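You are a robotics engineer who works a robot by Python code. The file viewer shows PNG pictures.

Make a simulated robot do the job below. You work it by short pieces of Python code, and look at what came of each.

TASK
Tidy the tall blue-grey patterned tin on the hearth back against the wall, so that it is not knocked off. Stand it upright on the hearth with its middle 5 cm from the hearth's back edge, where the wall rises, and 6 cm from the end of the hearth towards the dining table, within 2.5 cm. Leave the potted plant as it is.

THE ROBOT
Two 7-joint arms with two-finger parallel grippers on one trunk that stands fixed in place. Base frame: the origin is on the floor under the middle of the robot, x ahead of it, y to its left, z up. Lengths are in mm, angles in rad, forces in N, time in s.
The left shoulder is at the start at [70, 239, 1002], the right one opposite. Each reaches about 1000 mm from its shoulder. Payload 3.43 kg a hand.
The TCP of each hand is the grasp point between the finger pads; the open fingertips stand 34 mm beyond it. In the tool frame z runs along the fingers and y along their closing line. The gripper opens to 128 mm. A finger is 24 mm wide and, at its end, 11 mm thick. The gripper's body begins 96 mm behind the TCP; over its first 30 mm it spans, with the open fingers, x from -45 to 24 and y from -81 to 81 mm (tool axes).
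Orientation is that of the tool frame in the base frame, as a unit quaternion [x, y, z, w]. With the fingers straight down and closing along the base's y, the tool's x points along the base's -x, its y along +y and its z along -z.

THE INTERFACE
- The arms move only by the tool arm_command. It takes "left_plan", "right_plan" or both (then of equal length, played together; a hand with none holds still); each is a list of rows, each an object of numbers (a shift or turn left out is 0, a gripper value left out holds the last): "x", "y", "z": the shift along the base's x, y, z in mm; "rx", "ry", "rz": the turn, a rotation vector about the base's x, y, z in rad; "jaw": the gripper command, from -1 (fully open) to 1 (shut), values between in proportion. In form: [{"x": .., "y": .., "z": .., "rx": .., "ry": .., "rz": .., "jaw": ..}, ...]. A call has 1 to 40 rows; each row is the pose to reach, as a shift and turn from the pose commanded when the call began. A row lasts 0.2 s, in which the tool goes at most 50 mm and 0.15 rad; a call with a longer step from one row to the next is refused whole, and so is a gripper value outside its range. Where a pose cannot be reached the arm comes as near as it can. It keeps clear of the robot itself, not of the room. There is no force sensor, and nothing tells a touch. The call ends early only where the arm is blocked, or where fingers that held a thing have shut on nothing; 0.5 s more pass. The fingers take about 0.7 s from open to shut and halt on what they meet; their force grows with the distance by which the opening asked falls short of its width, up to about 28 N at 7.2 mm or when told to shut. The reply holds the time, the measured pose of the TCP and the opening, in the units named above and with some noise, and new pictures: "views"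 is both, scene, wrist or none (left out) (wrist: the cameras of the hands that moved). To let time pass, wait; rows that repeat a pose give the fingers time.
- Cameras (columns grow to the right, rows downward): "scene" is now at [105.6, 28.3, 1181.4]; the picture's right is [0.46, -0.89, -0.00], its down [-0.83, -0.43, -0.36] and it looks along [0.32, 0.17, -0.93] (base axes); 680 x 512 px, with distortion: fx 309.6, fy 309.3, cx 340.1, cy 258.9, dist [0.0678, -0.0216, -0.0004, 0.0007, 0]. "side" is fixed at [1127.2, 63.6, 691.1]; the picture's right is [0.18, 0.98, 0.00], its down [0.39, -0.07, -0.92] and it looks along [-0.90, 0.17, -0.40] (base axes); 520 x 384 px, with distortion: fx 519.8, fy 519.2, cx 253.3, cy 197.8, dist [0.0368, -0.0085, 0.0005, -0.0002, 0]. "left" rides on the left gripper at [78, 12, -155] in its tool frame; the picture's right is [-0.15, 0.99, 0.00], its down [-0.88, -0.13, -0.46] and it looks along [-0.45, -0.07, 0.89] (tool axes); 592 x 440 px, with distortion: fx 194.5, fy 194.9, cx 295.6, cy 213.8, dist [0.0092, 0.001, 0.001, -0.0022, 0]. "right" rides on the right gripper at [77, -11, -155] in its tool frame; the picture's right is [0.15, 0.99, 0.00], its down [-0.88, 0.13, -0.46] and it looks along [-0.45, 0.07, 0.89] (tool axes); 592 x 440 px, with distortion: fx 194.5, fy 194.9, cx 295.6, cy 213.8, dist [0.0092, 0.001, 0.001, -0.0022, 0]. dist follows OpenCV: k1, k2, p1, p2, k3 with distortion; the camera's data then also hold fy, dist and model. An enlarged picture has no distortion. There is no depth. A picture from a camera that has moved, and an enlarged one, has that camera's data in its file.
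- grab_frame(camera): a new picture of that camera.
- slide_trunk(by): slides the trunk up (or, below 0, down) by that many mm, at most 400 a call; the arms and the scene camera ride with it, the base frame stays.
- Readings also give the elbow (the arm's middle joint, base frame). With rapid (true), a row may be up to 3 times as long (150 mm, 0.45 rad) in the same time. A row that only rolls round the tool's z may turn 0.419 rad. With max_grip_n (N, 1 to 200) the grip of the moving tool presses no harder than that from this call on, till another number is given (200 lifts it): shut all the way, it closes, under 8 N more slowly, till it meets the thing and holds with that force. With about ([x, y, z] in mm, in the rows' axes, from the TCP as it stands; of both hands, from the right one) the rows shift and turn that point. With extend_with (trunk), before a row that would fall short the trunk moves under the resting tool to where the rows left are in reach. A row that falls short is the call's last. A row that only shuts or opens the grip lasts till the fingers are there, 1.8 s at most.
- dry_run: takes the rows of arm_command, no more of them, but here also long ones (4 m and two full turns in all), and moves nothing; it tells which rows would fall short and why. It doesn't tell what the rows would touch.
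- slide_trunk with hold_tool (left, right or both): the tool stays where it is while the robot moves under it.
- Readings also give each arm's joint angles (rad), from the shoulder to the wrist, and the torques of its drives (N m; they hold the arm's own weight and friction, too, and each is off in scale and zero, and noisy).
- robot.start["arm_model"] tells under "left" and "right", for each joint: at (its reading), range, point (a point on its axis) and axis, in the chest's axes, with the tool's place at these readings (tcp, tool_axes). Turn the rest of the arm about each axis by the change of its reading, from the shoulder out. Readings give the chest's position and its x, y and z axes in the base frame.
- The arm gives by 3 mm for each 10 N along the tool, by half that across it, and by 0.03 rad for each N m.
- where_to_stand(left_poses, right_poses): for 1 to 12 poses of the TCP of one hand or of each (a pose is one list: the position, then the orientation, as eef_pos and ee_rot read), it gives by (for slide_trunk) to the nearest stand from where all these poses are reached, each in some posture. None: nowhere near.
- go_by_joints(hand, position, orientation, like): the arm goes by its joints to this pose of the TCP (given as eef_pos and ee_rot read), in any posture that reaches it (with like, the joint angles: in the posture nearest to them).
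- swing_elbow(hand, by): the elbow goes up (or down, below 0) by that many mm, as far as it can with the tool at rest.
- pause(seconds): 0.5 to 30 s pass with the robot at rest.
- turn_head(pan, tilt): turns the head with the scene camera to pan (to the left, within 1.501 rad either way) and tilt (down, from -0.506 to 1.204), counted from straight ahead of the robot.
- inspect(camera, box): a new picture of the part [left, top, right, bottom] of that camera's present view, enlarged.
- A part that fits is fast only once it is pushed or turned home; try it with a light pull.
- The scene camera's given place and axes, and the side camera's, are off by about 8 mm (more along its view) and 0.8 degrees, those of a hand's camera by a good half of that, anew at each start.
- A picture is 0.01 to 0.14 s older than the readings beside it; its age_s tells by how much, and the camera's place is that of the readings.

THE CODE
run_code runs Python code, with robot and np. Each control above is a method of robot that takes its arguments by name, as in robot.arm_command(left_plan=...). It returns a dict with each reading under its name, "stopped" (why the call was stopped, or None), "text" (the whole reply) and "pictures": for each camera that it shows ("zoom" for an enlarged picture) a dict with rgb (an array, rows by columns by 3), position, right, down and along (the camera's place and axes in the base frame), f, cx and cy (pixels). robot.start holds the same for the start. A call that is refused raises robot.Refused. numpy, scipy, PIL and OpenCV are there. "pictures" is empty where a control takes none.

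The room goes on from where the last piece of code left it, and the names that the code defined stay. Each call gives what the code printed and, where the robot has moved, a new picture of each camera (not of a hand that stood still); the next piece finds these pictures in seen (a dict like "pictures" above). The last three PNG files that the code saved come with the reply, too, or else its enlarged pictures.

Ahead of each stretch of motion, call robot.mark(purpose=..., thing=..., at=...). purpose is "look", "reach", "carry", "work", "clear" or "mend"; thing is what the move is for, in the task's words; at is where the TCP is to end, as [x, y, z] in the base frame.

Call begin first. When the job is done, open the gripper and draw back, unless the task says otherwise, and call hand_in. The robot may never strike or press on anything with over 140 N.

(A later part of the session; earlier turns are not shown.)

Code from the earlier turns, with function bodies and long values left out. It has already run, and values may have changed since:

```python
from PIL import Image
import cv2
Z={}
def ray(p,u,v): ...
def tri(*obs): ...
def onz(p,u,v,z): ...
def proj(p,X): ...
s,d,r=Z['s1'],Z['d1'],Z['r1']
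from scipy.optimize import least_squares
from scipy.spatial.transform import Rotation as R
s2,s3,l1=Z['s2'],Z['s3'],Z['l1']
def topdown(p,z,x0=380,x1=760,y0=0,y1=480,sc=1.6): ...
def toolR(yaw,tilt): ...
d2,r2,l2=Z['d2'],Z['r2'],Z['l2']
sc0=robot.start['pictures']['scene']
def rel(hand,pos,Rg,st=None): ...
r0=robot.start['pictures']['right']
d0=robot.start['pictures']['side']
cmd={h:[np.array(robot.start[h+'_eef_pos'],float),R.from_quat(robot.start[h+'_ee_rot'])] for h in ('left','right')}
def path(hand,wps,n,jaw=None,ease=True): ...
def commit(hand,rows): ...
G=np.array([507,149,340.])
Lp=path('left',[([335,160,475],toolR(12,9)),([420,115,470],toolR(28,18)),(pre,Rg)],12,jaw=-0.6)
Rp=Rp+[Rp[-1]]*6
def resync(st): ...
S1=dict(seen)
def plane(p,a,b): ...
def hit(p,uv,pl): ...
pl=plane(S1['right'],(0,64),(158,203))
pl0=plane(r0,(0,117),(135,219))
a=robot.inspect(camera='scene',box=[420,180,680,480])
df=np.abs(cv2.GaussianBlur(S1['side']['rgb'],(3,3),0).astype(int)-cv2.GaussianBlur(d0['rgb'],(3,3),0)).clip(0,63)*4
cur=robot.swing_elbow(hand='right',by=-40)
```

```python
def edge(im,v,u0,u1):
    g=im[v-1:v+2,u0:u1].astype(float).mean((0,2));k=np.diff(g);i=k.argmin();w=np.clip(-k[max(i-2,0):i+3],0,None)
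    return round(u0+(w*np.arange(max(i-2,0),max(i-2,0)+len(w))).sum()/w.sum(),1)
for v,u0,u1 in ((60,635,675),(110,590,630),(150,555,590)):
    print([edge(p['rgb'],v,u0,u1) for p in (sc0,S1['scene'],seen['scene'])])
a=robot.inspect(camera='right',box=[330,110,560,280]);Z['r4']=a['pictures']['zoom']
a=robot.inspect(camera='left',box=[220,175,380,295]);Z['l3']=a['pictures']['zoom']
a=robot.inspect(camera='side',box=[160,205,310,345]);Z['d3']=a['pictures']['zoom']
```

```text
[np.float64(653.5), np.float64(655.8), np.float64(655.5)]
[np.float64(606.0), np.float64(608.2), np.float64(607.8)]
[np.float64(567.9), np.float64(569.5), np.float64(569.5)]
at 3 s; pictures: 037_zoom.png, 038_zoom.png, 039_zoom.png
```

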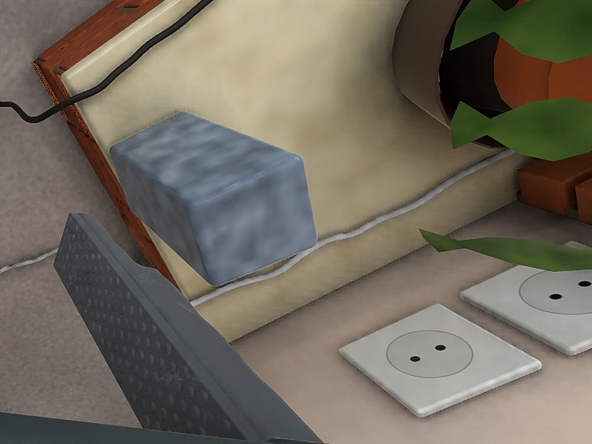

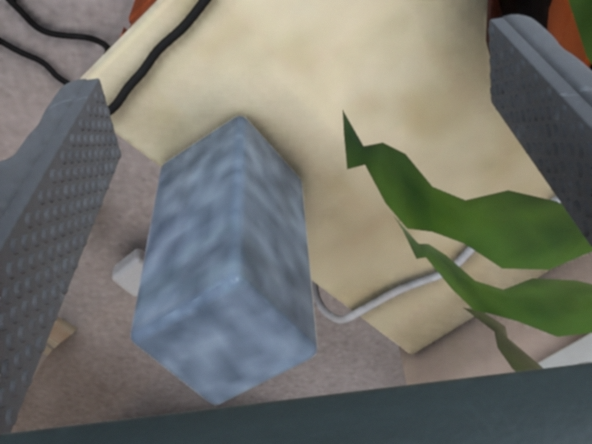

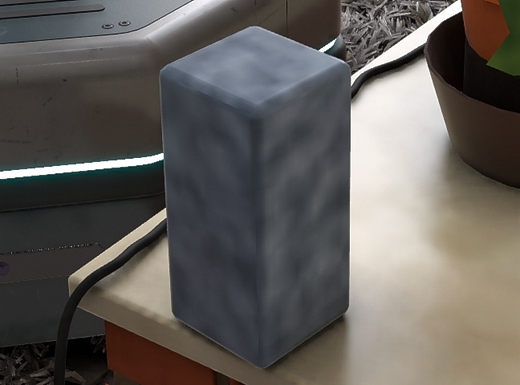

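```python
r4,l3,d3=Z['r4'],Z['l3'],Z['d3']
OBS={
'FLt':[('s',s3,271,190),('d',d3,254,25),('r',r,259,138),('r',r4,302,155),('l',l3,240,279)],
'FRt':[('s',s3,402,172),('d',d3,158,68),('r',r,157,177),('r',r4,188,200),('l',l3,130,338)],
'BLt':[('s',s3,250,77),('d',d3,351,63),('r',r,285,227),('r',r4,318,245),('l',l3,318,353)],
'BRt':[('s',s3,379,60),('d',d3,257,110),('r',r4,215,288),('l',l3,217,407)],
'FLb':[('s',s3,255,296),('r',r,188,117),('r',r4,183,110),('l',l3,242,114),('l',l1,229,195)],
'FRb':[('s',s3,368,281),('d',d3,171,315),('r',r,124,154),('r',r4,109,146),('l',l3,161,166),('l',l1,162,254)],
'BRb':[('d',d3,263,370)],
'BLb':[('d',d3,349,310),('l',l3,302,178)],
'HF':[('s',s3,411,391),('d',d3,68,279),('r',r,80,88),('r',r4,62,74),('l',l1,68,199)],
'HB':[('s',s2,356,77),('l',l3,411,354)],
'S1':[('s',s,194,99),('r',r,423,294),('r',r4,440,304)],
'S2':[('s',s,277,80),('r',r,338,336),('r',r4,341,350)],
'S3':[('s',s,277,26),('r',r,398,390),('r',r4,421,415)],
'S4':[('s',s,188,45),('r',r,502,342),('r',r4,542,363)],
'LA':[('s',s,272,332),('d',d2,137,239),('l',l3,343,110)],
'LB':[('s',s,276,266),('l',l3,399,221)],
'LC':[('s',s,260,172),('l',l3,465,308),('r',r,382,214),('r',r4,419,229)],
}
def adj(p,c):
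    M=np.stack([p['right'],p['down'],p['along']],1);q=dict(p)
    q['position']=p['position']+M@c[:3];M2=M@R.from_rotvec(c[3:]).as_matrix()
    q['right'],q['down'],q['along']=M2.T;return q
def BA(OBS):
    names=list(OBS);free=[n for n in names if not (len(n)==3 and n[2] in 'tb')]
    cams='sdrl';sig={'s':[4,4,7,.008,.008,.008],'d':[4,4,7,.008,.008,.008],'r':[2.5,2.5,4,.005,.005,.005],'l':[2.5,2.5,4,.005,.005,.005]}
    x0=np.r_[np.zeros(24),507,149,0.62,66,66,220,370,np.concatenate([tri(*[o[1:] for o in OBS[n]])[0] for n in free])]
    def pts(x):
        cx,cy,yw,w,dp,zb,zt=x[24:31];e1=np.array([np.cos(yw),np.sin(yw),0]);e2=np.array([-np.sin(yw),np.cos(yw),0]);P={}
        for n in names:
            if n in free: i=free.index(n);P[n]=x[31+3*i:34+3*i]
            else: P[n]=np.array([cx,cy,zt if n[2]=='t' else zb])+e1*dp/2*(1 if n[0]=='B' else -1)+e2*w/2*(1 if n[1]=='L' else -1)
        return P
    def res(x):
        P=pts(x);out=[x[6*i:6*i+6]/sig[c] for i,c in enumerate(cams)]
        for n in names:
            for c,p,u,v in OBS[n]:
                i=cams.index(c);q=adj(p,x[6*i:6*i+6]);out.append((proj(q,P[n])[0]-[u,v])/p['f']/(0.0012 if c in 'sd' else 0.004))
        out.append([(P['HF'][2]-x[29]),(P['HB'][2]-x[29])])
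        return np.concatenate(out)
    o=least_squares(res,x0,loss='soft_l1',x_scale='jac');return o,pts(o.x),{c:o.x[6*i:6*i+6] for i,c in enumerate(cams)}
o,P,CAM=BA(OBS);print('rms',np.sqrt(np.mean(o.fun**2)),'tin',o.x[24:31].round(2),np.degrees(o.x[26]))
for k,v in P.items(): print(k,v.round(1))
for k,v in CAM.items(): print(k,v.round(4))
print('end dir',np.degrees(np.arctan2(*(P['HB']-P['HF'])[[1,0]])))
```

```text
rms 1.1389356559640318 tin [507.59 148.02   0.64  66.75  66.63 226.35 372.94] 36.89379168668501
FLt [460.9 154.7 372.9]
FRt [501.  101.3 372.9]
BLt [514.2 194.7 372.9]
BRt [554.3 141.3 372.9]
FLb [460.9 154.7 226.4]
FRb [501.  101.3 226.4]
BRb [554.3 141.3 226.4]
BLb [514.2 194.7 226.4]
HF [451.8  48.7 224.1]
HB [691.1 287.1 226.3]
S1 [574.9 397.9 299.7]
S2 [630.3 335.8 303.2]
S3 [631.5 335.2 385. ]
S4 [577.2 397.4 380.9]
LA [371.9 198.8 371.1]
LB [424.6 223.9 375.2]
LC [500.7 276.8 353.2]
s [-2.0983e+00  1.0569e+00 -6.8128e+00 -1.7000e-03  4.0000e-03 -1.3000e-02]
d [-1.4298  1.0334 -0.4193  0.0027 -0.0024  0.0046]
r [ 3.3996e+00  3.3116e+00 -1.1028e+00 -1.4000e-03  4.5000e-03  1.6000e-03]
l [-4.5799e+00 -2.3318e+00  1.6808e+00  5.5000e-03  9.0000e-04  4.6000e-03]
end dir 44.89627501376409
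at 3 s; pictures: none, as the robot has not moved
```

```python
AM=robot.start['arm_model']
def fk(h,q,st=None):
    st=st or cur;m=AM[h];Rm=np.eye(3);t=np.zeros(3);pts=[];axs=[]
    for i in range(7):
        p=np.array(m['point'][i]);a=np.array(m['axis'][i]);a=a/np.linalg.norm(a)
        pts.append(Rm@p+t);axs.append(Rm@a)
        Ri=R.from_rotvec(a*(q[i]-m['at'][i])).as_matrix();t=Rm@(p-Ri@p)+t;Rm=Rm@Ri
    C=np.array(st['chest axes']).T;c=np.array(st['chest position'])
    return C@(Rm@np.array(m['tcp'])+t)+c,C@Rm@np.array(m['tool_axes']).T,np.array(pts)@C.T+c,np.array(axs)@C.T
def simik(h,q,poses):
    q=np.array(q,float);out=[]
    for pos,Rt in poses:
        for _ in range(200):
            p,Rm,pts,axs=fk(h,q);e=np.r_[(np.array(pos)-p)/1000,(Rt*R.from_matrix(Rm).inv()).as_rotvec()]
            if np.linalg.norm(e)<1e-5:break
            J=np.vstack([np.cross(axs,(p-pts)/1000).T,axs.T]);dq=np.linalg.pinv(J)@e;q+=dq*min(1,.02/np.abs(dq).max())
        out.append(q.copy())
    return out
print(fk('left',cur['left_joint angles'])[0],fk('left',cur['left_joint angles'])[2][3])
print('pinv right',simik('right',robot.start['right_joint angles'],[([493.5,-79.8,512],R.from_quat([0,1,0,0]))])[0].round(3),'was [0.634, 0.37, -1.031, 1.852, 0.742, -1.831, 1.115]')
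print('pinv left',simik('left',robot.start['left_joint angles'],[([323.2,173.5,469],R.from_quat([-0.085,0.994,0.005,0.065]))])[0].round(3),'was [-0.278, 0.01, -0.248, 2.307, -0.115, -1.913, 0.363]')
stake=tri((adj(s,CAM['s']),93,116),(adj(d2,CAM['d']),289,35));print('stake',stake)
HB=np.array([691.,287.,0]);eb=-np.array([np.cos(np.pi/4),np.sin(np.pi/4),0]);ea=np.array([-np.sin(np.pi/4),np.cos(np.pi/4),0])
def H(a,b,z): return HB+a*ea+b*eb+[0,0,z]
def toH(X): X=np.array(X,float)-HB;return np.array([X@ea,X@eb,X[2]]).round(1)
print('goal',H(60,50,0),'tin',toH([507.6,148,0]),'leaves',[toH(P[k]) for k in('LA','LB','LC')],'stake',toH(stake[0]))
def segd(X,a,b):
    t=np.clip((X-a)@(b-a)/((b-a)@(b-a)),0,1);return np.linalg.norm(X-a-t*(b-a))
for T in (18,24):
    ps=[([420,130,470],toolR(28,T*.8)),([488,140,428],toolR(37,T)),([507.6,148,343],toolR(37,T)),(H(35,130,375),toolR(42,T)),(H(60,50,365),toolR(45,T)),(H(60,50,343),toolR(45,T)),(H(50,90,450),toolR(45,T))]
    for q in simik('left',cur['left_joint angles'],ps):
        _,_,pts,_=fk('left',q);print(T,q.round(2),pts[3].round(),pts[4].round(),pts[5].round(),round(segd(stake[0],pts[4],pts[5])),round(segd(stake[0],pts[3],pts[4])))
```

```text
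[320.30458187 172.23190995 468.1296395 ] [-17.33581659 236.10794802 580.44033393]
pinv right [ 0.474  0.241 -0.774  1.846  0.541 -1.99   0.904] was [0.634, 0.37, -1.031, 1.852, 0.742, -1.831, 1.115]
pinv left [-0.272  0.013 -0.244  2.307 -0.108 -1.918  0.363] was [-0.278, 0.01, -0.248, 2.307, -0.115, -1.913, 0.363]
stake (array([387. , 339.4, 567.9]), [0.0, 0.0])
goal [613.21825407 294.07106781   0.        ] tin [ 31.4 228.    0. ] leaves [array([163.3, 288. , 371.1]), array([143.8, 233. , 375.2]), array([127.4, 141.8, 353.2])] stake [252.  177.9 567.9]
18 [-0.1  -0.16 -0.27  2.09 -0.36 -1.82  0.6 ] [ 58. 162. 579.] [166. 137. 597.] [368. 103. 699.] 260 301
18 [ 0.01 -0.19 -0.21  1.84 -0.41 -1.65  0.76] [104. 153. 582.] [214. 129. 583.] [430.  96. 652.] 241 272
18 [ 0.04 -0.16 -0.17  1.57 -0.38 -1.41  0.83] [117. 167. 580.] [224. 143. 554.] [449. 104. 567.] 221 255
18 [ 0.19 -0.09 -0.06  1.5  -0.3  -1.48  0.8 ] [183. 197. 589.] [294. 187. 570.] [520. 171. 599.] 159 179
18 [ 0.29 -0.01  0.02  1.35 -0.23 -1.41  0.78] [224. 237. 600.] [333. 238. 574.] [562. 243. 589.] 101 115
18 [ 0.29 -0.01  0.02  1.27 -0.23 -1.34  0.79] [225. 237. 601.] [333. 239. 568.] [562. 243. 567.] 100 114
18 [ 0.26 -0.06 -0.02  1.64 -0.28 -1.67  0.75] [211. 214. 596.] [324. 210. 600.] [540. 207. 674.] 139 147
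24 [-0.14 -0.15 -0.31  2.11 -0.42 -1.74  0.63] [ 41. 164. 579.] [148. 135. 596.] [351.  94. 693.] 270 315
24 [-0.03 -0.18 -0.25  1.85 -0.5  -1.57  0.8 ] [ 87. 154. 580.] [196. 125. 580.] [411.  82. 644.] 253 287
24 [ 0.   -0.15 -0.22  1.57 -0.47 -1.34  0.9 ] [102. 168. 579.] [208. 140. 550.] [431.  90. 559.] 234 269
24 [ 0.15 -0.09 -0.11  1.52 -0.39 -1.41  0.86] [167. 197. 585.] [277. 182. 565.] [503. 156. 591.] 170 192
24 [ 0.25 -0.01 -0.03  1.38 -0.31 -1.34  0.84] [208. 235. 594.] [317. 232. 568.] [545. 226. 581.] 109 128
24 [ 0.25 -0.01 -0.03  1.31 -0.31 -1.28  0.86] [209. 235. 595.] [317. 232. 561.] [545. 226. 559.] 109 128
24 [ 0.22 -0.06 -0.06  1.67 -0.35 -1.6   0.79] [195. 212. 591.] [307. 204. 594.] [524. 191. 666.] 148 160
at 3 s; pictures: none, as the robot has not moved
```

```python
resync(cur)
TILT=20
Rg=toolR(36.9,TILT);G=np.array([507.6,148,343.]);pre=np.array([487,137,428.])
Lp=path('left',[([400,135,472],toolR(24,14)),(pre,Rg)],8,jaw=-0.6)
o_=robot.dry_run(left_plan=Lp);print(o_['text'])
if 'every row' in o_['text']:
    robot.mark(purpose='reach',thing='tall blue-grey patterned tin',at=G.tolist())
    cur=robot.arm_command(left_plan=Lp);print(cur['text'])
    resync(cur) if cur['stopped'] else commit('left',Lp)
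```

```text
every row is in reach
time_s: 5.5
left_eef_pos: [486.7, 136.7, 428.2]
left_ee_rot: [-0.31, 0.936, 0.056, 0.16]
left_grip_width: 101.9
left_joint angles: [0.0, -0.14, -0.274, 1.833, -0.403, -1.644, 0.827]
left_joint torques: [9.4, -5.46, -1.46, 8.26, -0.34, 0.28, 0.05]
left_elbow: [100.8, 172.8, 579.7]
right_eef_pos: [494.0, -79.7, 514.8]
right_ee_rot: [0.0, 1.0, 0.0, 0.004]
right_grip_width: 127.8
right_joint angles: [0.508, 0.279, -0.84, 1.85, 0.588, -1.946, 0.96]
right_joint torques: [17.92, 0.0, 4.15, 7.1, 0.02, -0.03, 0.09]
right_elbow: [295.1, -330.6, 647.9]
left joints allow a turn about the tool's z of: [5.76, 0.0]
trunk travel left (down, up): [-482.0, 458.0]
chest position: [2.5, -0.5, 1006.4]
chest axes: [[1.0, 0.0, -0.0027], [0.0, 1.0, 0.0004], [0.0027, -0.0004, 1.0]]
head pan, tilt: [0.48, 1.201]
at 6 s; pictures: scene, left, side
```

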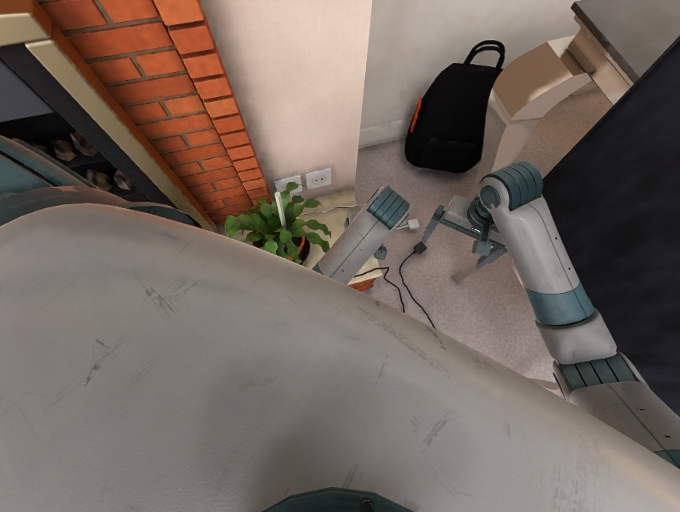

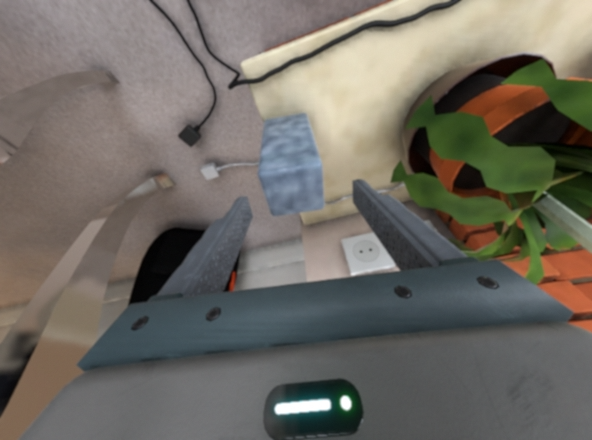

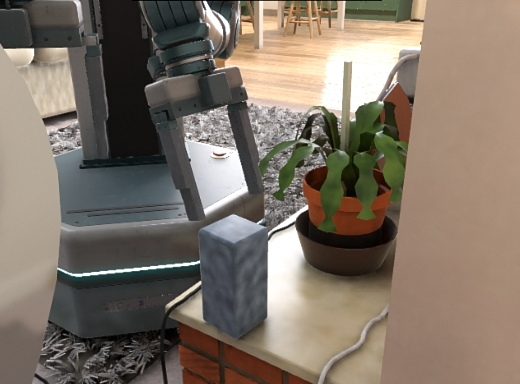

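```python
a=robot.inspect(camera='left',box=[215,50,435,290]);l4=a['pictures']['zoom']
a=robot.inspect(camera='side',box=[150,150,310,270]);d4=a['pictures']['zoom']
def overlay(p,c,pts,fn):
    im=np.ascontiguousarray(p['rgb']).copy();q=adj(p,CAM[c])
    for k,X in pts.items():
        u,v=proj(q,X)[0]
        if abs(u)<2000 and abs(v)<2000:
            cv2.circle(im,(int(round(u)),int(round(v))),2,(255,0,0),-1);cv2.putText(im,k,(int(u)+4,int(v)-3),0,0.35,(255,0,0))
    Image.fromarray(im).save(fn)
def tips(st):
    Rm=R.from_quat(st['left_ee_rot']).as_matrix();w=st['left_grip_width']/2
    return {f't{i}{j}':np.array(st['left_eef_pos'])+Rm@[12*i,w*j,34] for i in(-1,1) for j in (-1,1)}
overlay(l4,'l',{**P,**tips(cur)},'o1.png');overlay(d4,'d',{**P,**tips(cur)},'o2.png')
a=robot.inspect(camera='scene',box=[260,165,380,255]);s7=a['pictures']['zoom']
overlay(s7,'s',{f'g{i}{j}':H(60+33*i,50+33*j,226) for i in(-1,1) for j in(-1,1)},'o3.png')
```

```text
at 6 s; pictures: o1.png, o2.png, o3.png
```

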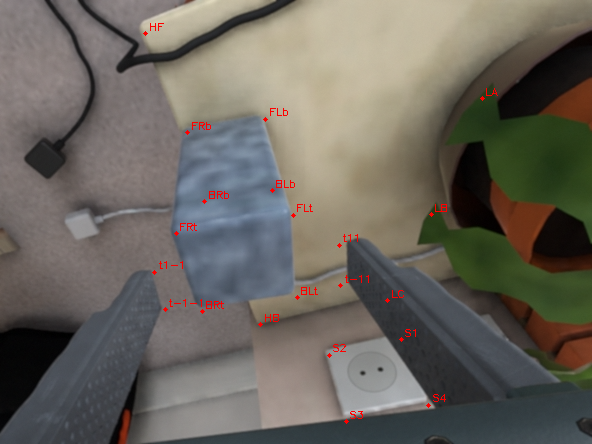

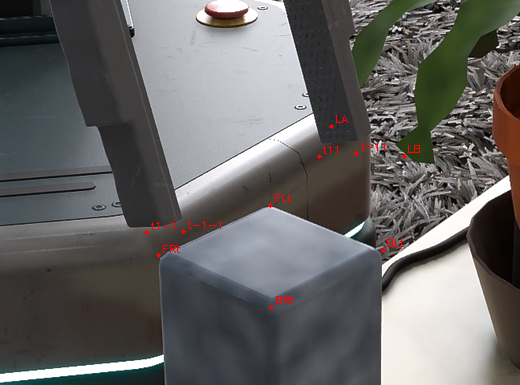

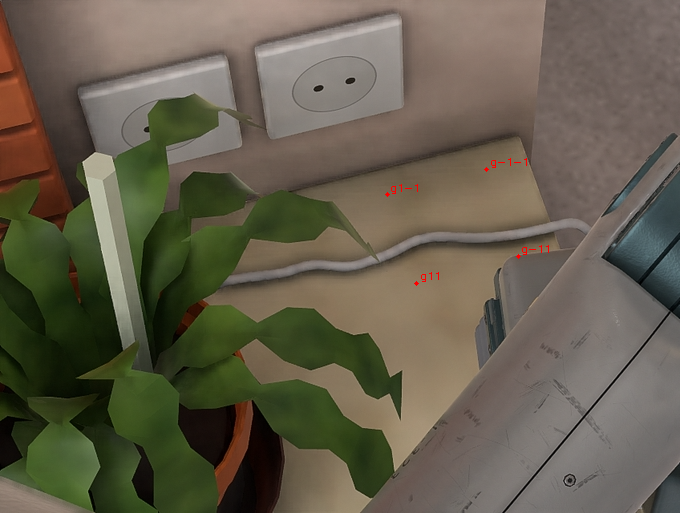

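```python
for k,uv in dict(HF=(139,24),FRb=(185,128),FLb=(264,116),FLt=(291,212),FRt=(170,229),BLt=(295,293),BRt=(197,306),HB=(254,319),S2=(324,349),S3=(341,416)).items(): OBS[k].append(('l',l4,*uv))
T_=tips(cur)
KN=[('l',l4,152,270,T_['t1-1']),('l',l4,162,307,T_['t-1-1']),('l',l4,348,239,T_['t11']),('l',l4,348,282,T_['t-11']),('d',d4,179,225,T_['t-1-1']),('d',d4,320,145,T_['t11']),('d',d4,357,141,T_['t-11'])]
def BA2(OBS,KN,x0):
    names=list(OBS);free=[n for n in names if not (len(n)==3 and n[2] in 'tb')]
    cams='sdrl';sig={'s':[4,4,7,.008,.008,.008],'d':[4,4,7,.008,.008,.008],'r':[2.5,2.5,4,.005,.005,.005],'l':[2.5,2.5,4,.005,.005,.005]}
    views=[r,r4,l1,l3,l4]
    def pts(x):
        cx,cy,yw,w,dp,zb,zt=x[24:31];e1=np.array([np.cos(yw),np.sin(yw),0]);e2=np.array([-np.sin(yw),np.cos(yw),0]);P={}
        for n in names:
            if n in free: i=free.index(n);P[n]=x[31+3*i:34+3*i]
            else: P[n]=np.array([cx,cy,zt if n[2]=='t' else zb])+e1*dp/2*(1 if n[0]=='B' else -1)+e2*w/2*(1 if n[1]=='L' else -1)
        return P
    def cam(x,c,p):
        i=cams.index(c);dc=x[6*i:6*i+6].copy()
        for j,v in enumerate(views):
            if v is p: dc+=x[len(x0)+6*j:len(x0)+6*j+6]
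        return adj(p,dc)
    def res(x):
        P=pts(x);out=[x[6*i:6*i+6]/sig[c] for i,c in enumerate(cams)]+[x[len(x0):]/np.tile([.8,.8,.8,.003,.003,.003],len(views))]
        for n in names:
            for c,p,u,v in OBS[n]: out.append((proj(cam(x,c,p),P[n])[0]-[u,v])/p['f']/(0.0012 if c in 'sd' else 0.003))
        for c,p,u,v,X in KN: out.append((proj(cam(x,c,p),X)[0]-[u,v])/p['f']/(0.004 if c in 'sd' else 0.012))
        out.append([(P['HF'][2]-x[29]),(P['HB'][2]-x[29])])
        return np.concatenate(out)
    o=least_squares(res,np.r_[x0,np.zeros(6*len(views))],loss='soft_l1',x_scale='jac');return o,pts(o.x),{c:o.x[6*i:6*i+6] for i,c in enumerate(cams)}
o2,P,CAM=BA2(OBS,KN,o.x);print('rms',np.sqrt(np.mean(o2.fun**2)),'tin',o2.x[24:31].round(2),np.degrees(o2.x[26]))
for k,v in P.items(): print(k,v.round(1))
print('end dir',np.degrees(np.arctan2(*(P['HB']-P['HF'])[[1,0]])))
zh=o2.x[29]
print('back edge',[toH(onz(adj(s2,CAM['s']),*uv,zh)) for uv in [(355,77),(180,122),(20,160)]],[toH(onz(adj(r4,CAM['r']),*uv,zh)) for uv in [(231,343),(420,249),(516,201)]])
print('lead',[toH(onz(adj(s2,CAM['s']),*uv,zh+3)) for uv in [(400,214),(320,229),(220,230),(145,260),(100,272)]])
```

```text
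rms 1.2127417145074957 tin [510.91 146.5    0.64  67.17  66.13 223.26 369.9 ] 36.64893859627116
FLt [464.3 153.7 369.9]
FRt [504.4  99.8 369.9]
BLt [517.4 193.2 369.9]
BRt [557.5 139.3 369.9]
FLb [464.3 153.7 223.3]
FRb [504.4  99.8 223.3]
BRb [557.5 139.3 223.3]
BLb [517.4 193.2 223.3]
HF [454.5  46.5 220.1]
HB [694.7 283.9 223. ]
S1 [579.3 396.1 294.8]
S2 [634.6 334.3 297.6]
S3 [635.4 333.6 380.1]
S4 [581.2 395.8 375.8]
LA [375.2 197.2 367.5]
LB [427.3 222.7 373. ]
LC [503.3 271.7 352.2]
end dir 44.66516498803124
back edge [array([ -4. ,  -0.6, 223.3]), array([ 73.8,  -0.6, 223.3]), array([143.6,  -1.9, 223.3])] [array([ 10.5,  -4.5, 223.3]), array([197.7,  -5.4, 223.3]), array([279.9,  -5.4, 223.3])]
lead [array([ -0.9,  70.4, 226.3]), array([ 33.2,  67.6, 226.3]), array([ 73.1,  56.1, 226.3]), array([106.9,  61. , 226.3]), array([126.2,  61. , 226.3])]
at 6 s; pictures: none, as the robot has not moved
```

```python
HB=np.array([694.,285.,0])
G=np.array([510,146.7,338.]);Rg=toolR(36.7,TILT)
Lp=path('left',[(G,Rg)],5,jaw=-0.6);Lp.append({**Lp[-1],'jaw':1.0})
robot.mark(purpose='reach',thing='tall blue-grey patterned tin',at=G.tolist())
cur=robot.arm_command(left_plan=Lp);print(cur['text'])
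resync(cur) if cur['stopped'] else commit('left',Lp)
grasp=cur
```

```text
time_s: 8.6
left_eef_pos: [510.1, 148.4, 335.1]
left_ee_rot: [-0.312, 0.935, 0.056, 0.162]
left_grip_width: 69.6
left_joint angles: [0.04, -0.119, -0.23, 1.531, -0.377, -1.377, 0.899]
left_joint torques: [11.32, -5.2, -1.01, 8.39, -0.31, 0.21, 0.03]
left_elbow: [120.6, 179.1, 579.8]
right_eef_pos: [494.0, -79.6, 514.8]
right_ee_rot: [0.0, 1.0, 0.0, 0.004]
right_grip_width: 127.8
right_joint angles: [0.508, 0.279, -0.84, 1.85, 0.588, -1.946, 0.96]
right_joint torques: [17.89, 0.44, 4.27, 7.48, -0.05, 0.03, 0.11]
right_elbow: [295.1, -330.6, 647.9]
left joints allow a turn about the tool's z of: [5.585, -0.175]
trunk travel left (down, up): [-482.0, 458.0]
chest position: [2.5, -0.5, 1006.4]
chest axes: [[1.0, 0.0, -0.0027], [0.0, 1.0, 0.0004], [0.0027, -0.0004, 1.0]]
head pan, tilt: [0.48, 1.201]
at 9 s; pictures: scene, left, side
```

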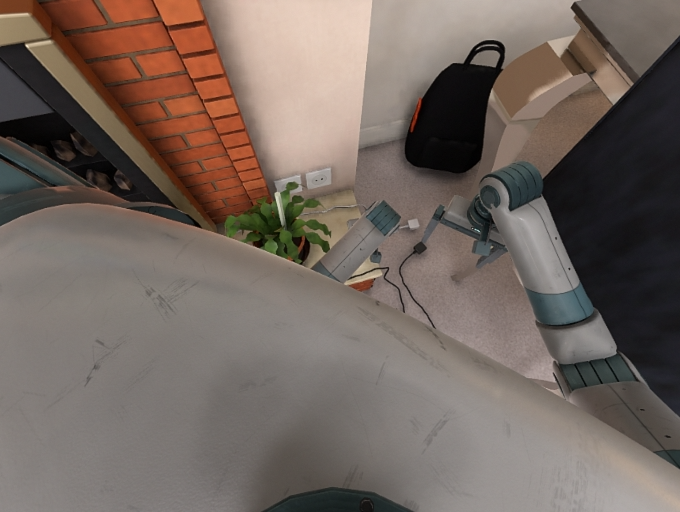

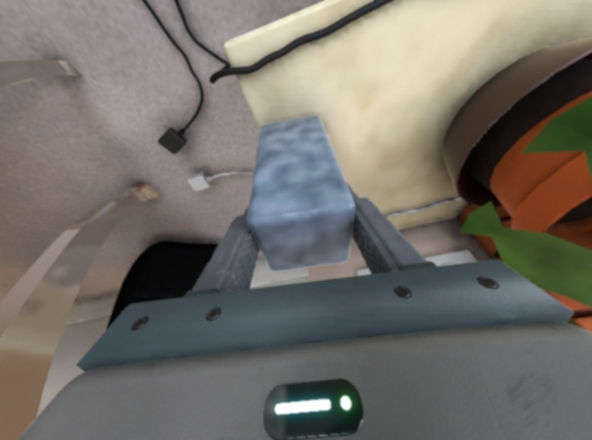

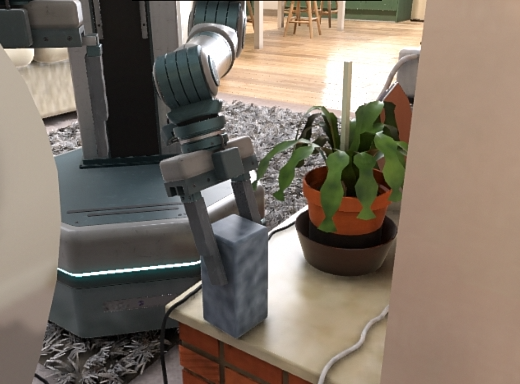

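```python
A_=lambda p,c:adj(p,CAM[c])
for n,a_,b_ in [('C tip',(379,258),(241,302)),('C mid',(290,210),(265,245)),('C top',(225,228),(272,188)),('E tip',(260,194),(306,286)),('E mid',(205,190),(319,235)),('D tip',(267,129),(356,258)),('D mid',(185,115),(362,205)),('B mid',(290,330),(212,180))]:
    X,e=tri((A_(s7,'s'),*a_),(A_(d2,'d'),*b_));print(n,toH(X),e)
Rp_=toolR(44.8,TILT)
print(toH(G))
goal=H(59,52,338)
Lp=path('left',[(G+[3,3,28],Rg),(H(32,170,375),toolR(40,TILT)),(H(38,95,372),toolR(44,TILT)),(H(59,52,355),Rp_)],12)
for x in Lp: print(toH(cmd['left'][0]+[x['x'],x['y'],x['z']]))
print(robot.dry_run(left_plan=Lp)['text'])
for q in simik('left',cur['left_joint angles'],[(H(38,95,372),toolR(44,TILT)),(goal,Rp_)]):
    _,_,pts,_=fk('left',q);print(q.round(2),pts[3].round(),pts[4].round(),pts[5].round(),round(segd(stake[0],pts[4],pts[5])),round(segd(stake[0],pts[3],pts[4])))
lg=robot.inspect(camera='left',box=[200,100,420,280])['pictures']['zoom']
```

```text
C tip [124.1 141.5 358.1] [6.4, 6.4]
C mid [162.6 133.8 403.5] [12.9, 12.9]
C top [200.7 152.7 440.1] [8.4, 8.4]
E tip [173.   97.7 368.5] [12.0, 12.0]
E mid [203.9 105.6 403.5] [8.1, 8.1]
D tip [168.3  66.2 399.3] [1.7, 1.7]
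D mid [206.8  75.2 435.2] [2.4, 2.4]
B mid [186.5 210.7 439.2] [5.0, 5.0]
[ 32.3 227.9 338. ]
[ 32.3 227.4 349.1]
[ 32.3 225.1 362.8]
[ 32.2 217.9 369.1]
[ 31.9 197.1 373.2]
[ 32.  171.2 375. ]
[ 32.3 147.9 374.7]
[ 32.9 124.3 373.9]
[ 35.8 102.9 372.6]
[ 41.6  85.1 370.2]
[ 48.2  70.3 364.7]
[ 54.4  59.  359. ]
[ 59.  52. 355.]
every row is in reach
[ 0.24 -0.04 -0.09  1.42 -0.28 -1.44  0.86] [205. 220. 594.] [315. 210. 572.] [542. 189. 594.] 136 149
[ 0.29  0.02 -0.05  1.26 -0.23 -1.31  0.86] [223. 245. 600.] [330. 242. 565.] [558. 233. 560.] 100 113
at 9 s; pictures: scene, side, 049_zoom.png
```

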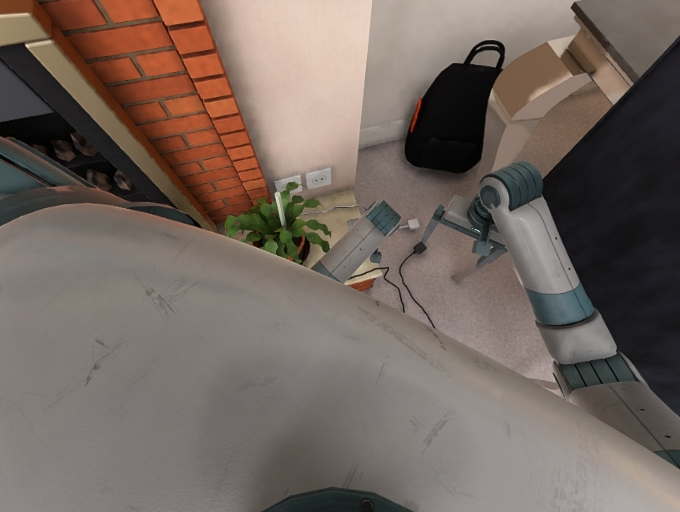

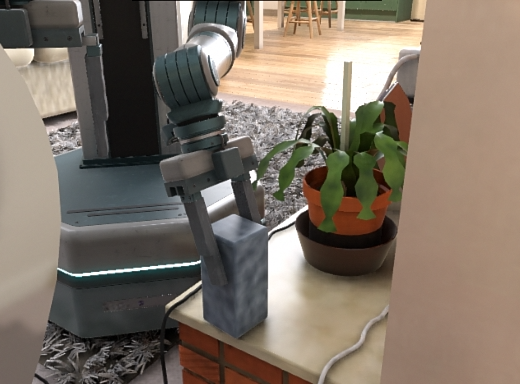

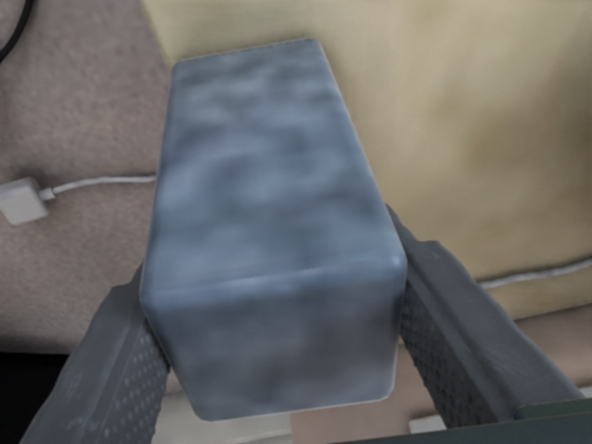

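```python
Lp=path('left',[(G+[3,3,28],Rg),(H(32,170,375),toolR(40,TILT)),(H(38,97,372),toolR(44,TILT)),(H(58,54,353),Rp_)],12)
robot.mark(purpose='carry',thing='tall blue-grey patterned tin',at=H(58,54,336).tolist())
cur=robot.arm_command(left_plan=Lp);print(cur['text'])
resync(cur) if cur['stopped'] else commit('left',Lp)
hover=cur
lh=robot.inspect(camera='left',box=[200,100,420,280])['pictures']['zoom']
rh=robot.inspect(camera='right',box=[380,170,540,290])['pictures']['zoom']
dh=robot.inspect(camera='side',box=[270,230,470,384])['pictures']['zoom']
```

```text
time_s: 11.6
left_eef_pos: [615.4, 288.6, 354.4]
left_ee_rot: [-0.374, 0.912, 0.067, 0.157]
left_grip_width: 69.6
left_joint angles: [0.283, 0.01, -0.04, 1.306, -0.236, -1.356, 0.84]
left_joint torques: [17.97, 0.72, 0.18, 9.1, -0.5, 0.35, 0.05]
left_elbow: [219.9, 243.7, 599.7]
right_eef_pos: [494.0, -79.5, 514.8]
right_ee_rot: [0.0, 1.0, 0.0, 0.004]
right_grip_width: 127.8
right_joint angles: [0.506, 0.281, -0.84, 1.852, 0.588, -1.946, 0.962]
right_joint torques: [17.97, 0.46, 4.09, 6.92, 0.01, 0.01, 0.08]
right_elbow: [291.3, -337.1, 646.7]
left joints allow a turn about the tool's z of: [5.236, -0.873]
trunk travel left (down, up): [-482.0, 458.0]
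chest position: [3.5, 0.3, 1006.7]
chest axes: [[1.0, 0.0, -0.0034], [0.0, 1.0, -0.0001], [0.0034, 0.0001, 1.0]]
head pan, tilt: [0.48, 1.201]
at 12 s; pictures: scene, left, side, 052_zoom.png, 053_zoom.png, 054_zoom.png
```

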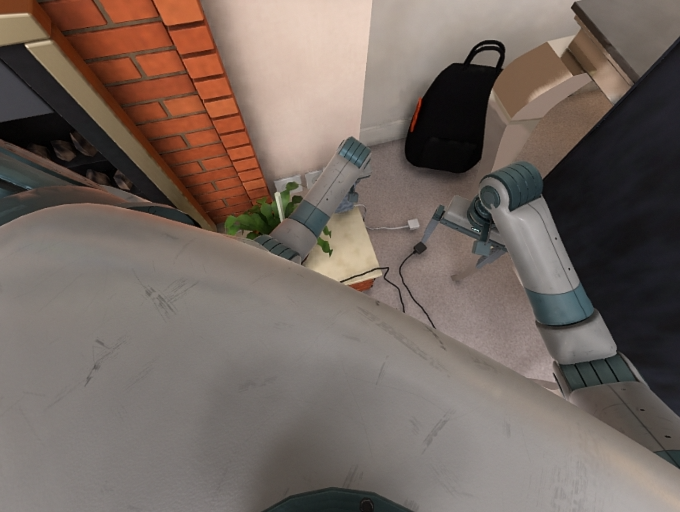

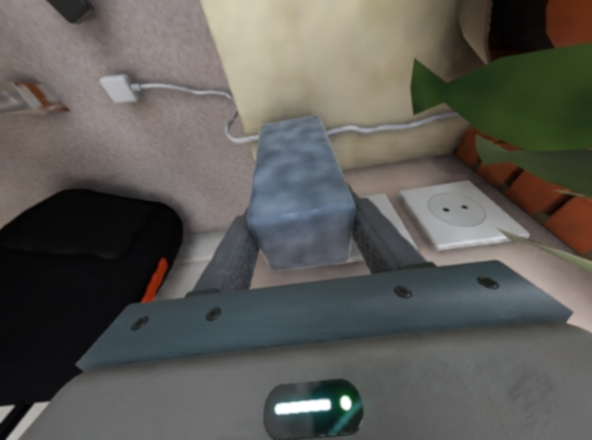

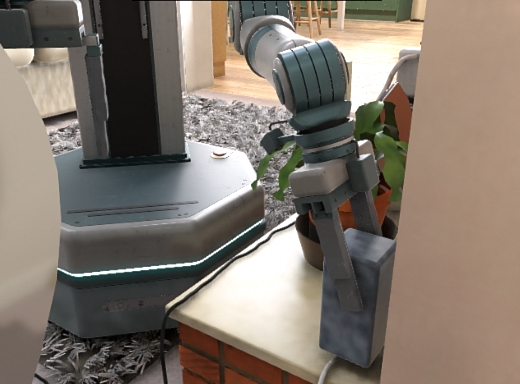

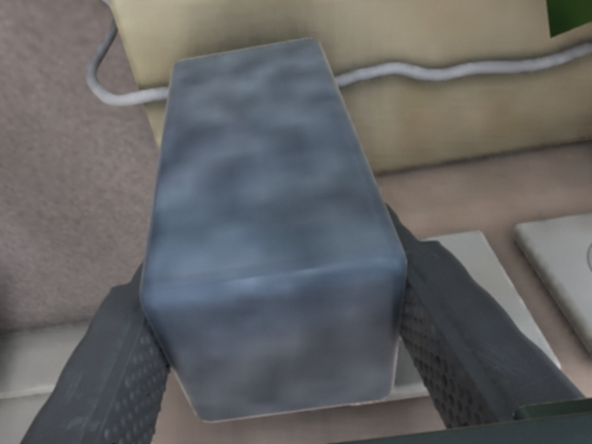

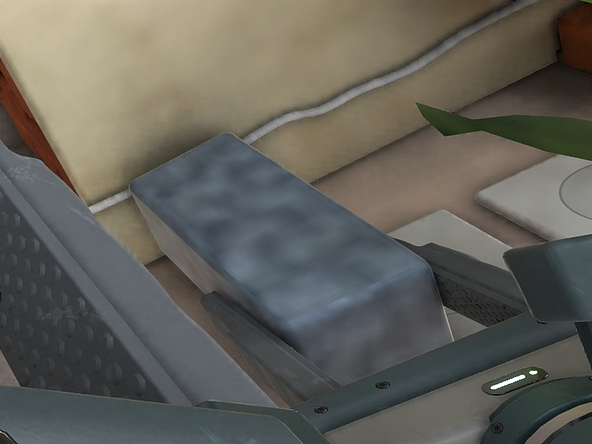

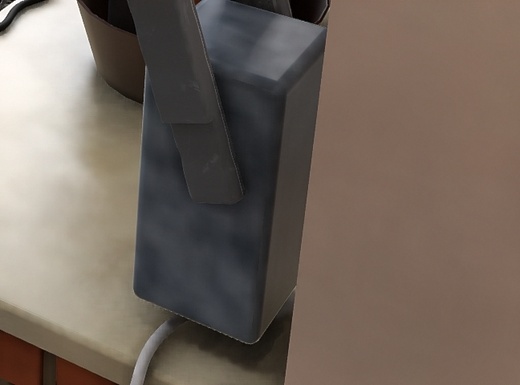

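```python
zh=222.5;lift=cur['left_eef_pos'][2]-grasp['left_eef_pos'][2]
print('TCP',toH(cur['left_eef_pos']),lift)
q=A_(lh,'l');print('L end',[toH(onz(q,*uv,zh)) for uv in[(113,10),(135,80),(158,145)]],'back',[toH(onz(q,*uv,zh)) for uv in[(378,175),(590,141)]],'tin',[toH(onz(q,*uv,zh+lift)) for uv in[(173,60),(318,37)]])
q=A_(rh,'r');print('R end',[toH(onz(q,*uv,zh)) for uv in[(10,45),(97,195),(150,260)]],'back',[toH(onz(q,*uv,zh)) for uv in[(160,257),(315,181),(556,62)]],'tin',[toH(onz(q,*uv,zh+lift)) for uv in[(127,184),(226,130)]])
q=A_(dh,'d');print('D end',[toH(onz(q,*uv,zh)) for uv in[(0,303),(125,360)]],'tin',[toH(onz(q,*uv,zh+lift)) for uv in[(133,296),(256,347)]])
```

```text
TCP [ 58.1  53.  354.4] 19.299999999999955
L end [array([  0.6, 110.4, 222.5]), array([-1.000e-01,  7.760e+01,  2.225e+02]), array([  0.4,  40. , 222.5])] back [array([125.8,  -3.7, 222.5]), array([251.6,  -3. , 222.5])] tin [array([ 24.7,  91.4, 241.8]), array([ 91.3,  90.3, 241.8])]
R end [array([  6.9, 217.2, 222.5]), array([  8.7,  78. , 222.5]), array([ 18.7,   0.9, 222.5])] back [array([ 25.7,  -0.9, 222.5]), array([136. ,  -2.3, 222.5]), array([285.2,  -3.3, 222.5])] tin [array([ 24.8,  90.6, 241.8]), array([ 91.3,  91.3, 241.8])]
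D end [array([ -1.6, 153.2, 222.5]), array([ -2.1,  77.7, 222.5])] tin [array([ 22. ,  86.9, 241.8]), array([ 22.3,  19.7, 241.8])]
at 12 s; pictures: none, as the robot has not moved
```

```python
goal=H(60,50,335)
Lp=path('left',[(goal,Rp_)],4)
robot.mark(purpose='carry',thing='tall blue-grey patterned tin',at=goal.tolist())
cur=robot.arm_command(left_plan=Lp);print(cur['text'])
resync(cur) if cur['stopped'] else commit('left',Lp)
print(toH(cur['left_eef_pos']))
dR=R.from_quat(cur['left_ee_rot'])*R.from_quat(grasp['left_ee_rot']).inv();print('up axis',dR.apply([0,0,1]))
lp=robot.inspect(camera='left',box=[200,100,420,280])['pictures']['zoom']
rp=robot.inspect(camera='right',box=[390,190,490,265])['pictures']['zoom']
dp=robot.inspect(camera='side',box=[295,309,395,384])['pictures']['zoom']
```

```text
time_s: 12.7
left_eef_pos: [617.6, 292.0, 342.6]
left_ee_rot: [-0.373, 0.912, 0.066, 0.155]
left_grip_width: 69.6
left_joint angles: [0.295, 0.016, -0.033, 1.253, -0.227, -1.318, 0.84]
left_joint torques: [12.16, 1.19, 0.75, 3.76, 0.06, 0.15, -0.01]
left_elbow: [226.7, 242.5, 601.2]
right_eef_pos: [493.7, -79.7, 514.9]
right_ee_rot: [0.0, 1.0, 0.0, 0.004]
right_grip_width: 127.8
right_joint angles: [0.506, 0.279, -0.84, 1.848, 0.588, -1.944, 0.96]
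right_joint torques: [17.8, -0.09, 4.41, 6.89, 0.0, 0.09, 0.07]
right_elbow: [291.3, -337.1, 646.7]
left joints allow a turn about the tool's z of: [5.236, -1.047]
trunk travel left (down, up): [-482.0, 458.0]
chest position: [1.0, 0.5, 1007.1]
chest axes: [[1.0, 0.0, -0.0021], [0.0, 1.0, 0.0005], [0.0021, -0.0005, 1.0]]
head pan, tilt: [0.48, 1.201]
[ 59.   49.1 342.6]
up axis [0.0048453  0.00318353 0.99998319]
at 13 s; pictures: scene, left, side, 057_zoom.png, 058_zoom.png, 059_zoom.png
```

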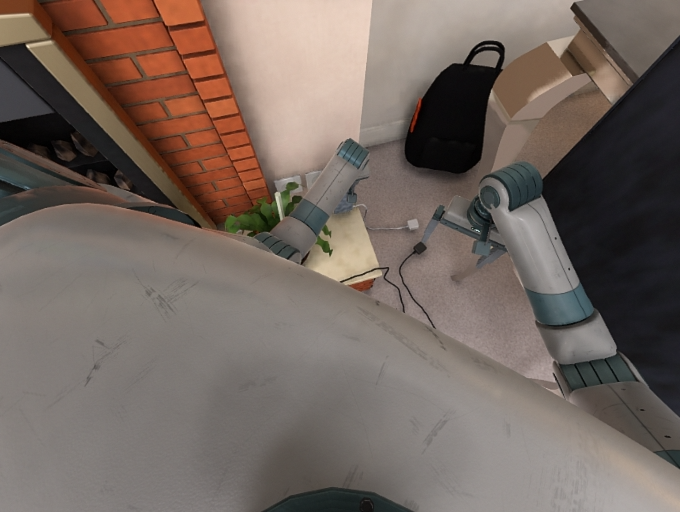

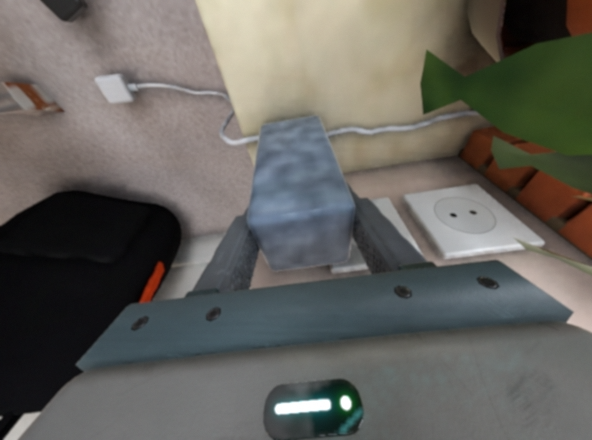

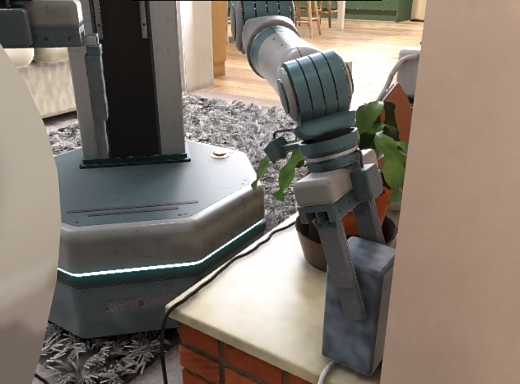

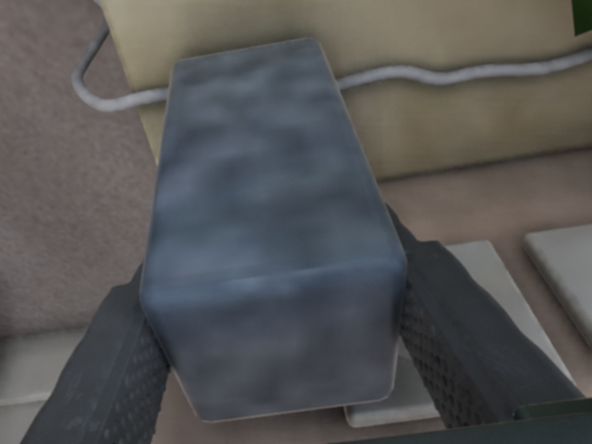

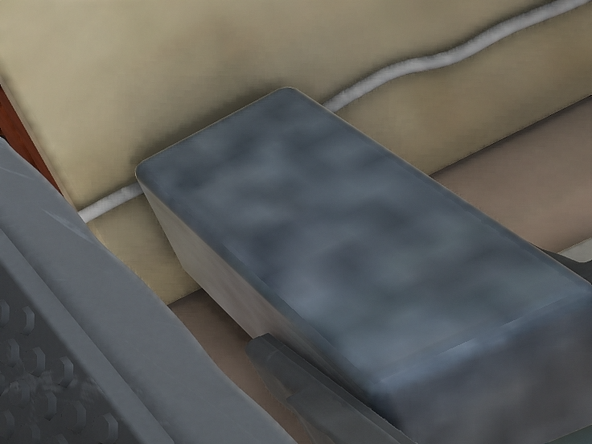

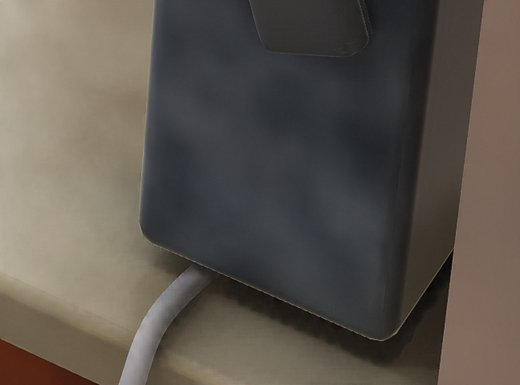

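```python
def tdH(p,z,a0=-80,a1=330,b0=-20,b1=170,sc=2.5):
    Aa,Bb=np.meshgrid(np.arange(a1,a0,-1/sc),np.arange(b0,b1,1/sc))
    X=HB+Aa.reshape(-1,1)*ea+Bb.reshape(-1,1)*eb+[0,0,z]
    uv=proj(p,X).reshape(*Aa.shape,2).astype(np.float32)
    im=cv2.remap(np.ascontiguousarray(p['rgb']),uv[...,0],uv[...,1],cv2.INTER_LINEAR)
    for b in range(0,b1,50): cv2.line(im,(0,int((b-b0)*sc)),(im.shape[1],int((b-b0)*sc)),(255,255,0),1);cv2.putText(im,str(b),(2,int((b-b0)*sc)-2),0,0.4,(255,0,0))
    for a in range(-50,a1,50): cv2.line(im,(int((a1-a)*sc),0),(int((a1-a)*sc),im.shape[0]),(255,255,0),1);cv2.putText(im,str(a),(int((a1-a)*sc)+2,12),0,0.4,(255,0,0))
    return im
r5=robot.inspect(camera='right',box=[330,110,560,280])['pictures']['zoom']
Image.fromarray(np.vstack([tdH(A_(lh,'l'),226),tdH(A_(lp,'l'),226)])).save('c1.png')
d5=robot.inspect(camera='side',box=[150,180,420,384])['pictures']['zoom']
s8=robot.inspect(camera='scene',box=[270,160,430,310])['pictures']['zoom']
Image.fromarray(np.hstack([cv2.resize(d['rgb'][300:385,290:400],None,fx=4,fy=4),cv2.resize(d5['rgb'][300:385,290:400],None,fx=4,fy=4)])).save('c2.png')
Image.fromarray(np.vstack([cv2.resize(s['rgb'][110:260,300:600],None,fx=3,fy=3),cv2.resize(s8['rgb'][110:260,300:600],None,fx=3,fy=3)])).save('c3.png')
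```

```text
at 13 s; pictures: c1.png, c2.png, c3.png
```

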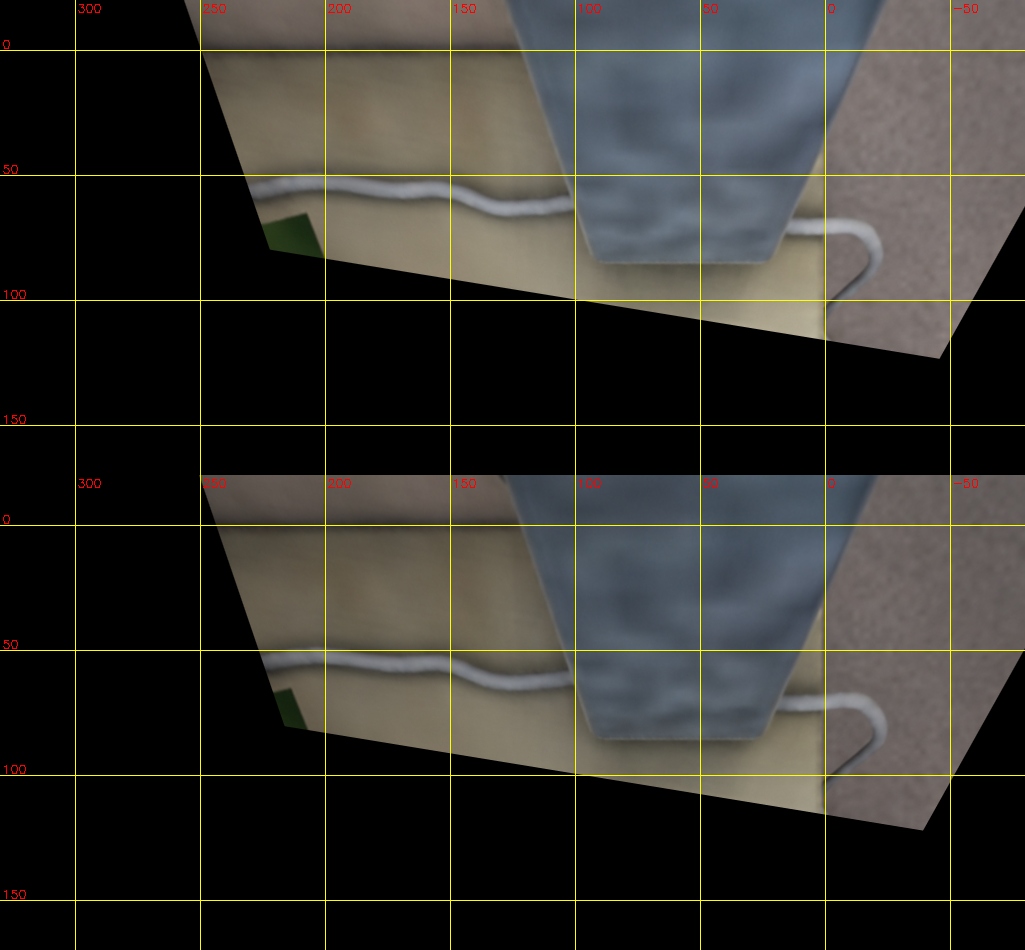

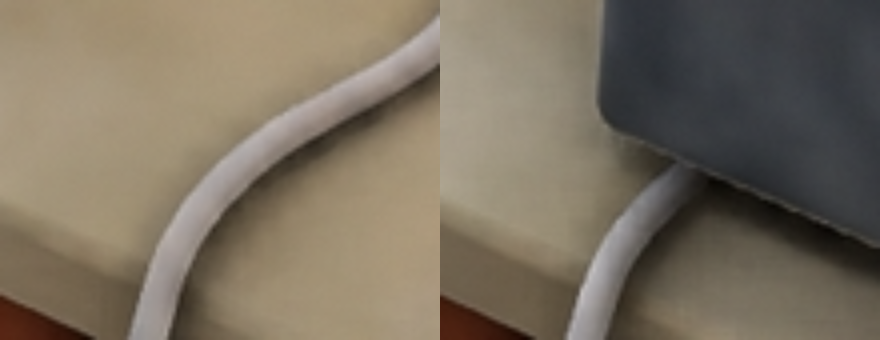

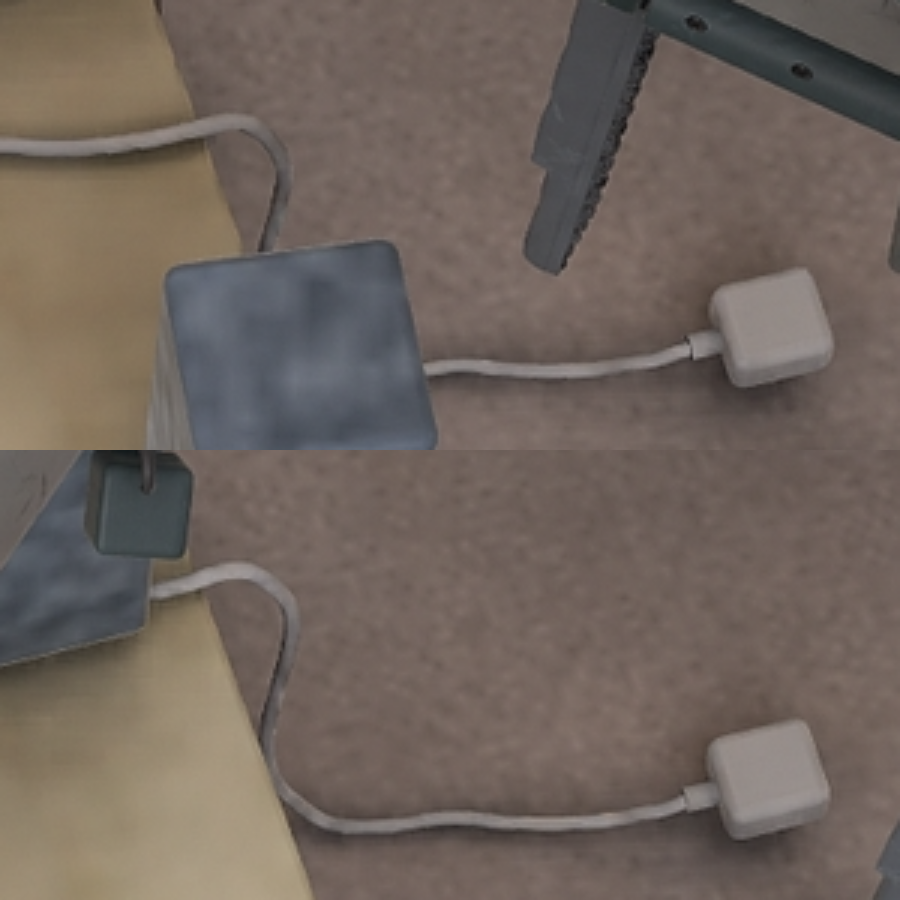

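```python
pressed=cur
X,e=tri((A_(rp,'r'),133,169),(A_(dp,'d'),139,238),(A_(lp,'l'),173,60));print('FRb',toH(X),e)
X,e=tri((A_(rp,'r'),293,84),(A_(lp,'l'),318,37));print('FLb',toH(X),e)
X,e=tri(*[(A_(p,c),u,v) for c,p,u,v in OBS['FRb']]);print('FRb at start',toH(X),e)
p,Rm,pts,axs=fk('left',cur['left_joint angles'])
c=H(60,62,229);J=np.cross(axs,(c-pts)/1000)
dt=np.array(cur['left_joint torques'])-hover['left_joint torques']
F=np.linalg.lstsq(J,-dt,rcond=None)[0];print('F',F,J@F+dt)
im=tdH(A_(s2,'s'),226,a0=-40,a1=160,b0=-20,b1=120,sc=5);Image.fromarray(im).save('lead.png')
g=im.astype(float);m=g[...,2]/(g[...,0]+1)
for a in range(0,140,10):
    col=m[:,int((160-a)*5)+2];idx=np.where((col>0.85)&(np.arange(len(col))>300)&(np.arange(len(col))<520))[0]
    if len(idx): print(a,idx.min()/5-20,idx.max()/5-20)
a=robot.inspect(camera='side',box=[360,30,450,130]);Image.fromarray(a['pictures']['zoom']['rgb']).save('src.png')
a=robot.inspect(camera='left',box=[70,50,270,200]);Image.fromarray(a['pictures']['zoom']['rgb']).save('plug.png')
```

```text
FRb [ 26.2  85.4 228.7] [1.1, 0.6, 1.4]
FLb [ 92.8  88.2 234.5] [0.5, 0.5]
FRb at start [  3.3 265.3 224.7] [1.0, 1.1, 1.6, 1.6, 1.5, 1.7, 1.5]
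F [-2.51501108 -1.26332017 15.12027164] [ 0.39492731  0.01228764  0.22107706 -0.48160272  0.28853183 -0.33744055
 -0.10024468]
0 67.8 74.4
10 68.2 74.0
20 67.0 73.0
30 66.2 72.2
40 64.2 70.2
50 61.400000000000006 67.8
60 58.2 64.6
70 54.8 61.0
80 53.2 59.2
90 54.400000000000006 60.2
100 56.599999999999994 62.8
110 58.2 64.2
120 58.8 65.0
130 58.8 64.8
at 13 s; pictures: lead.png, src.png, plug.png
```

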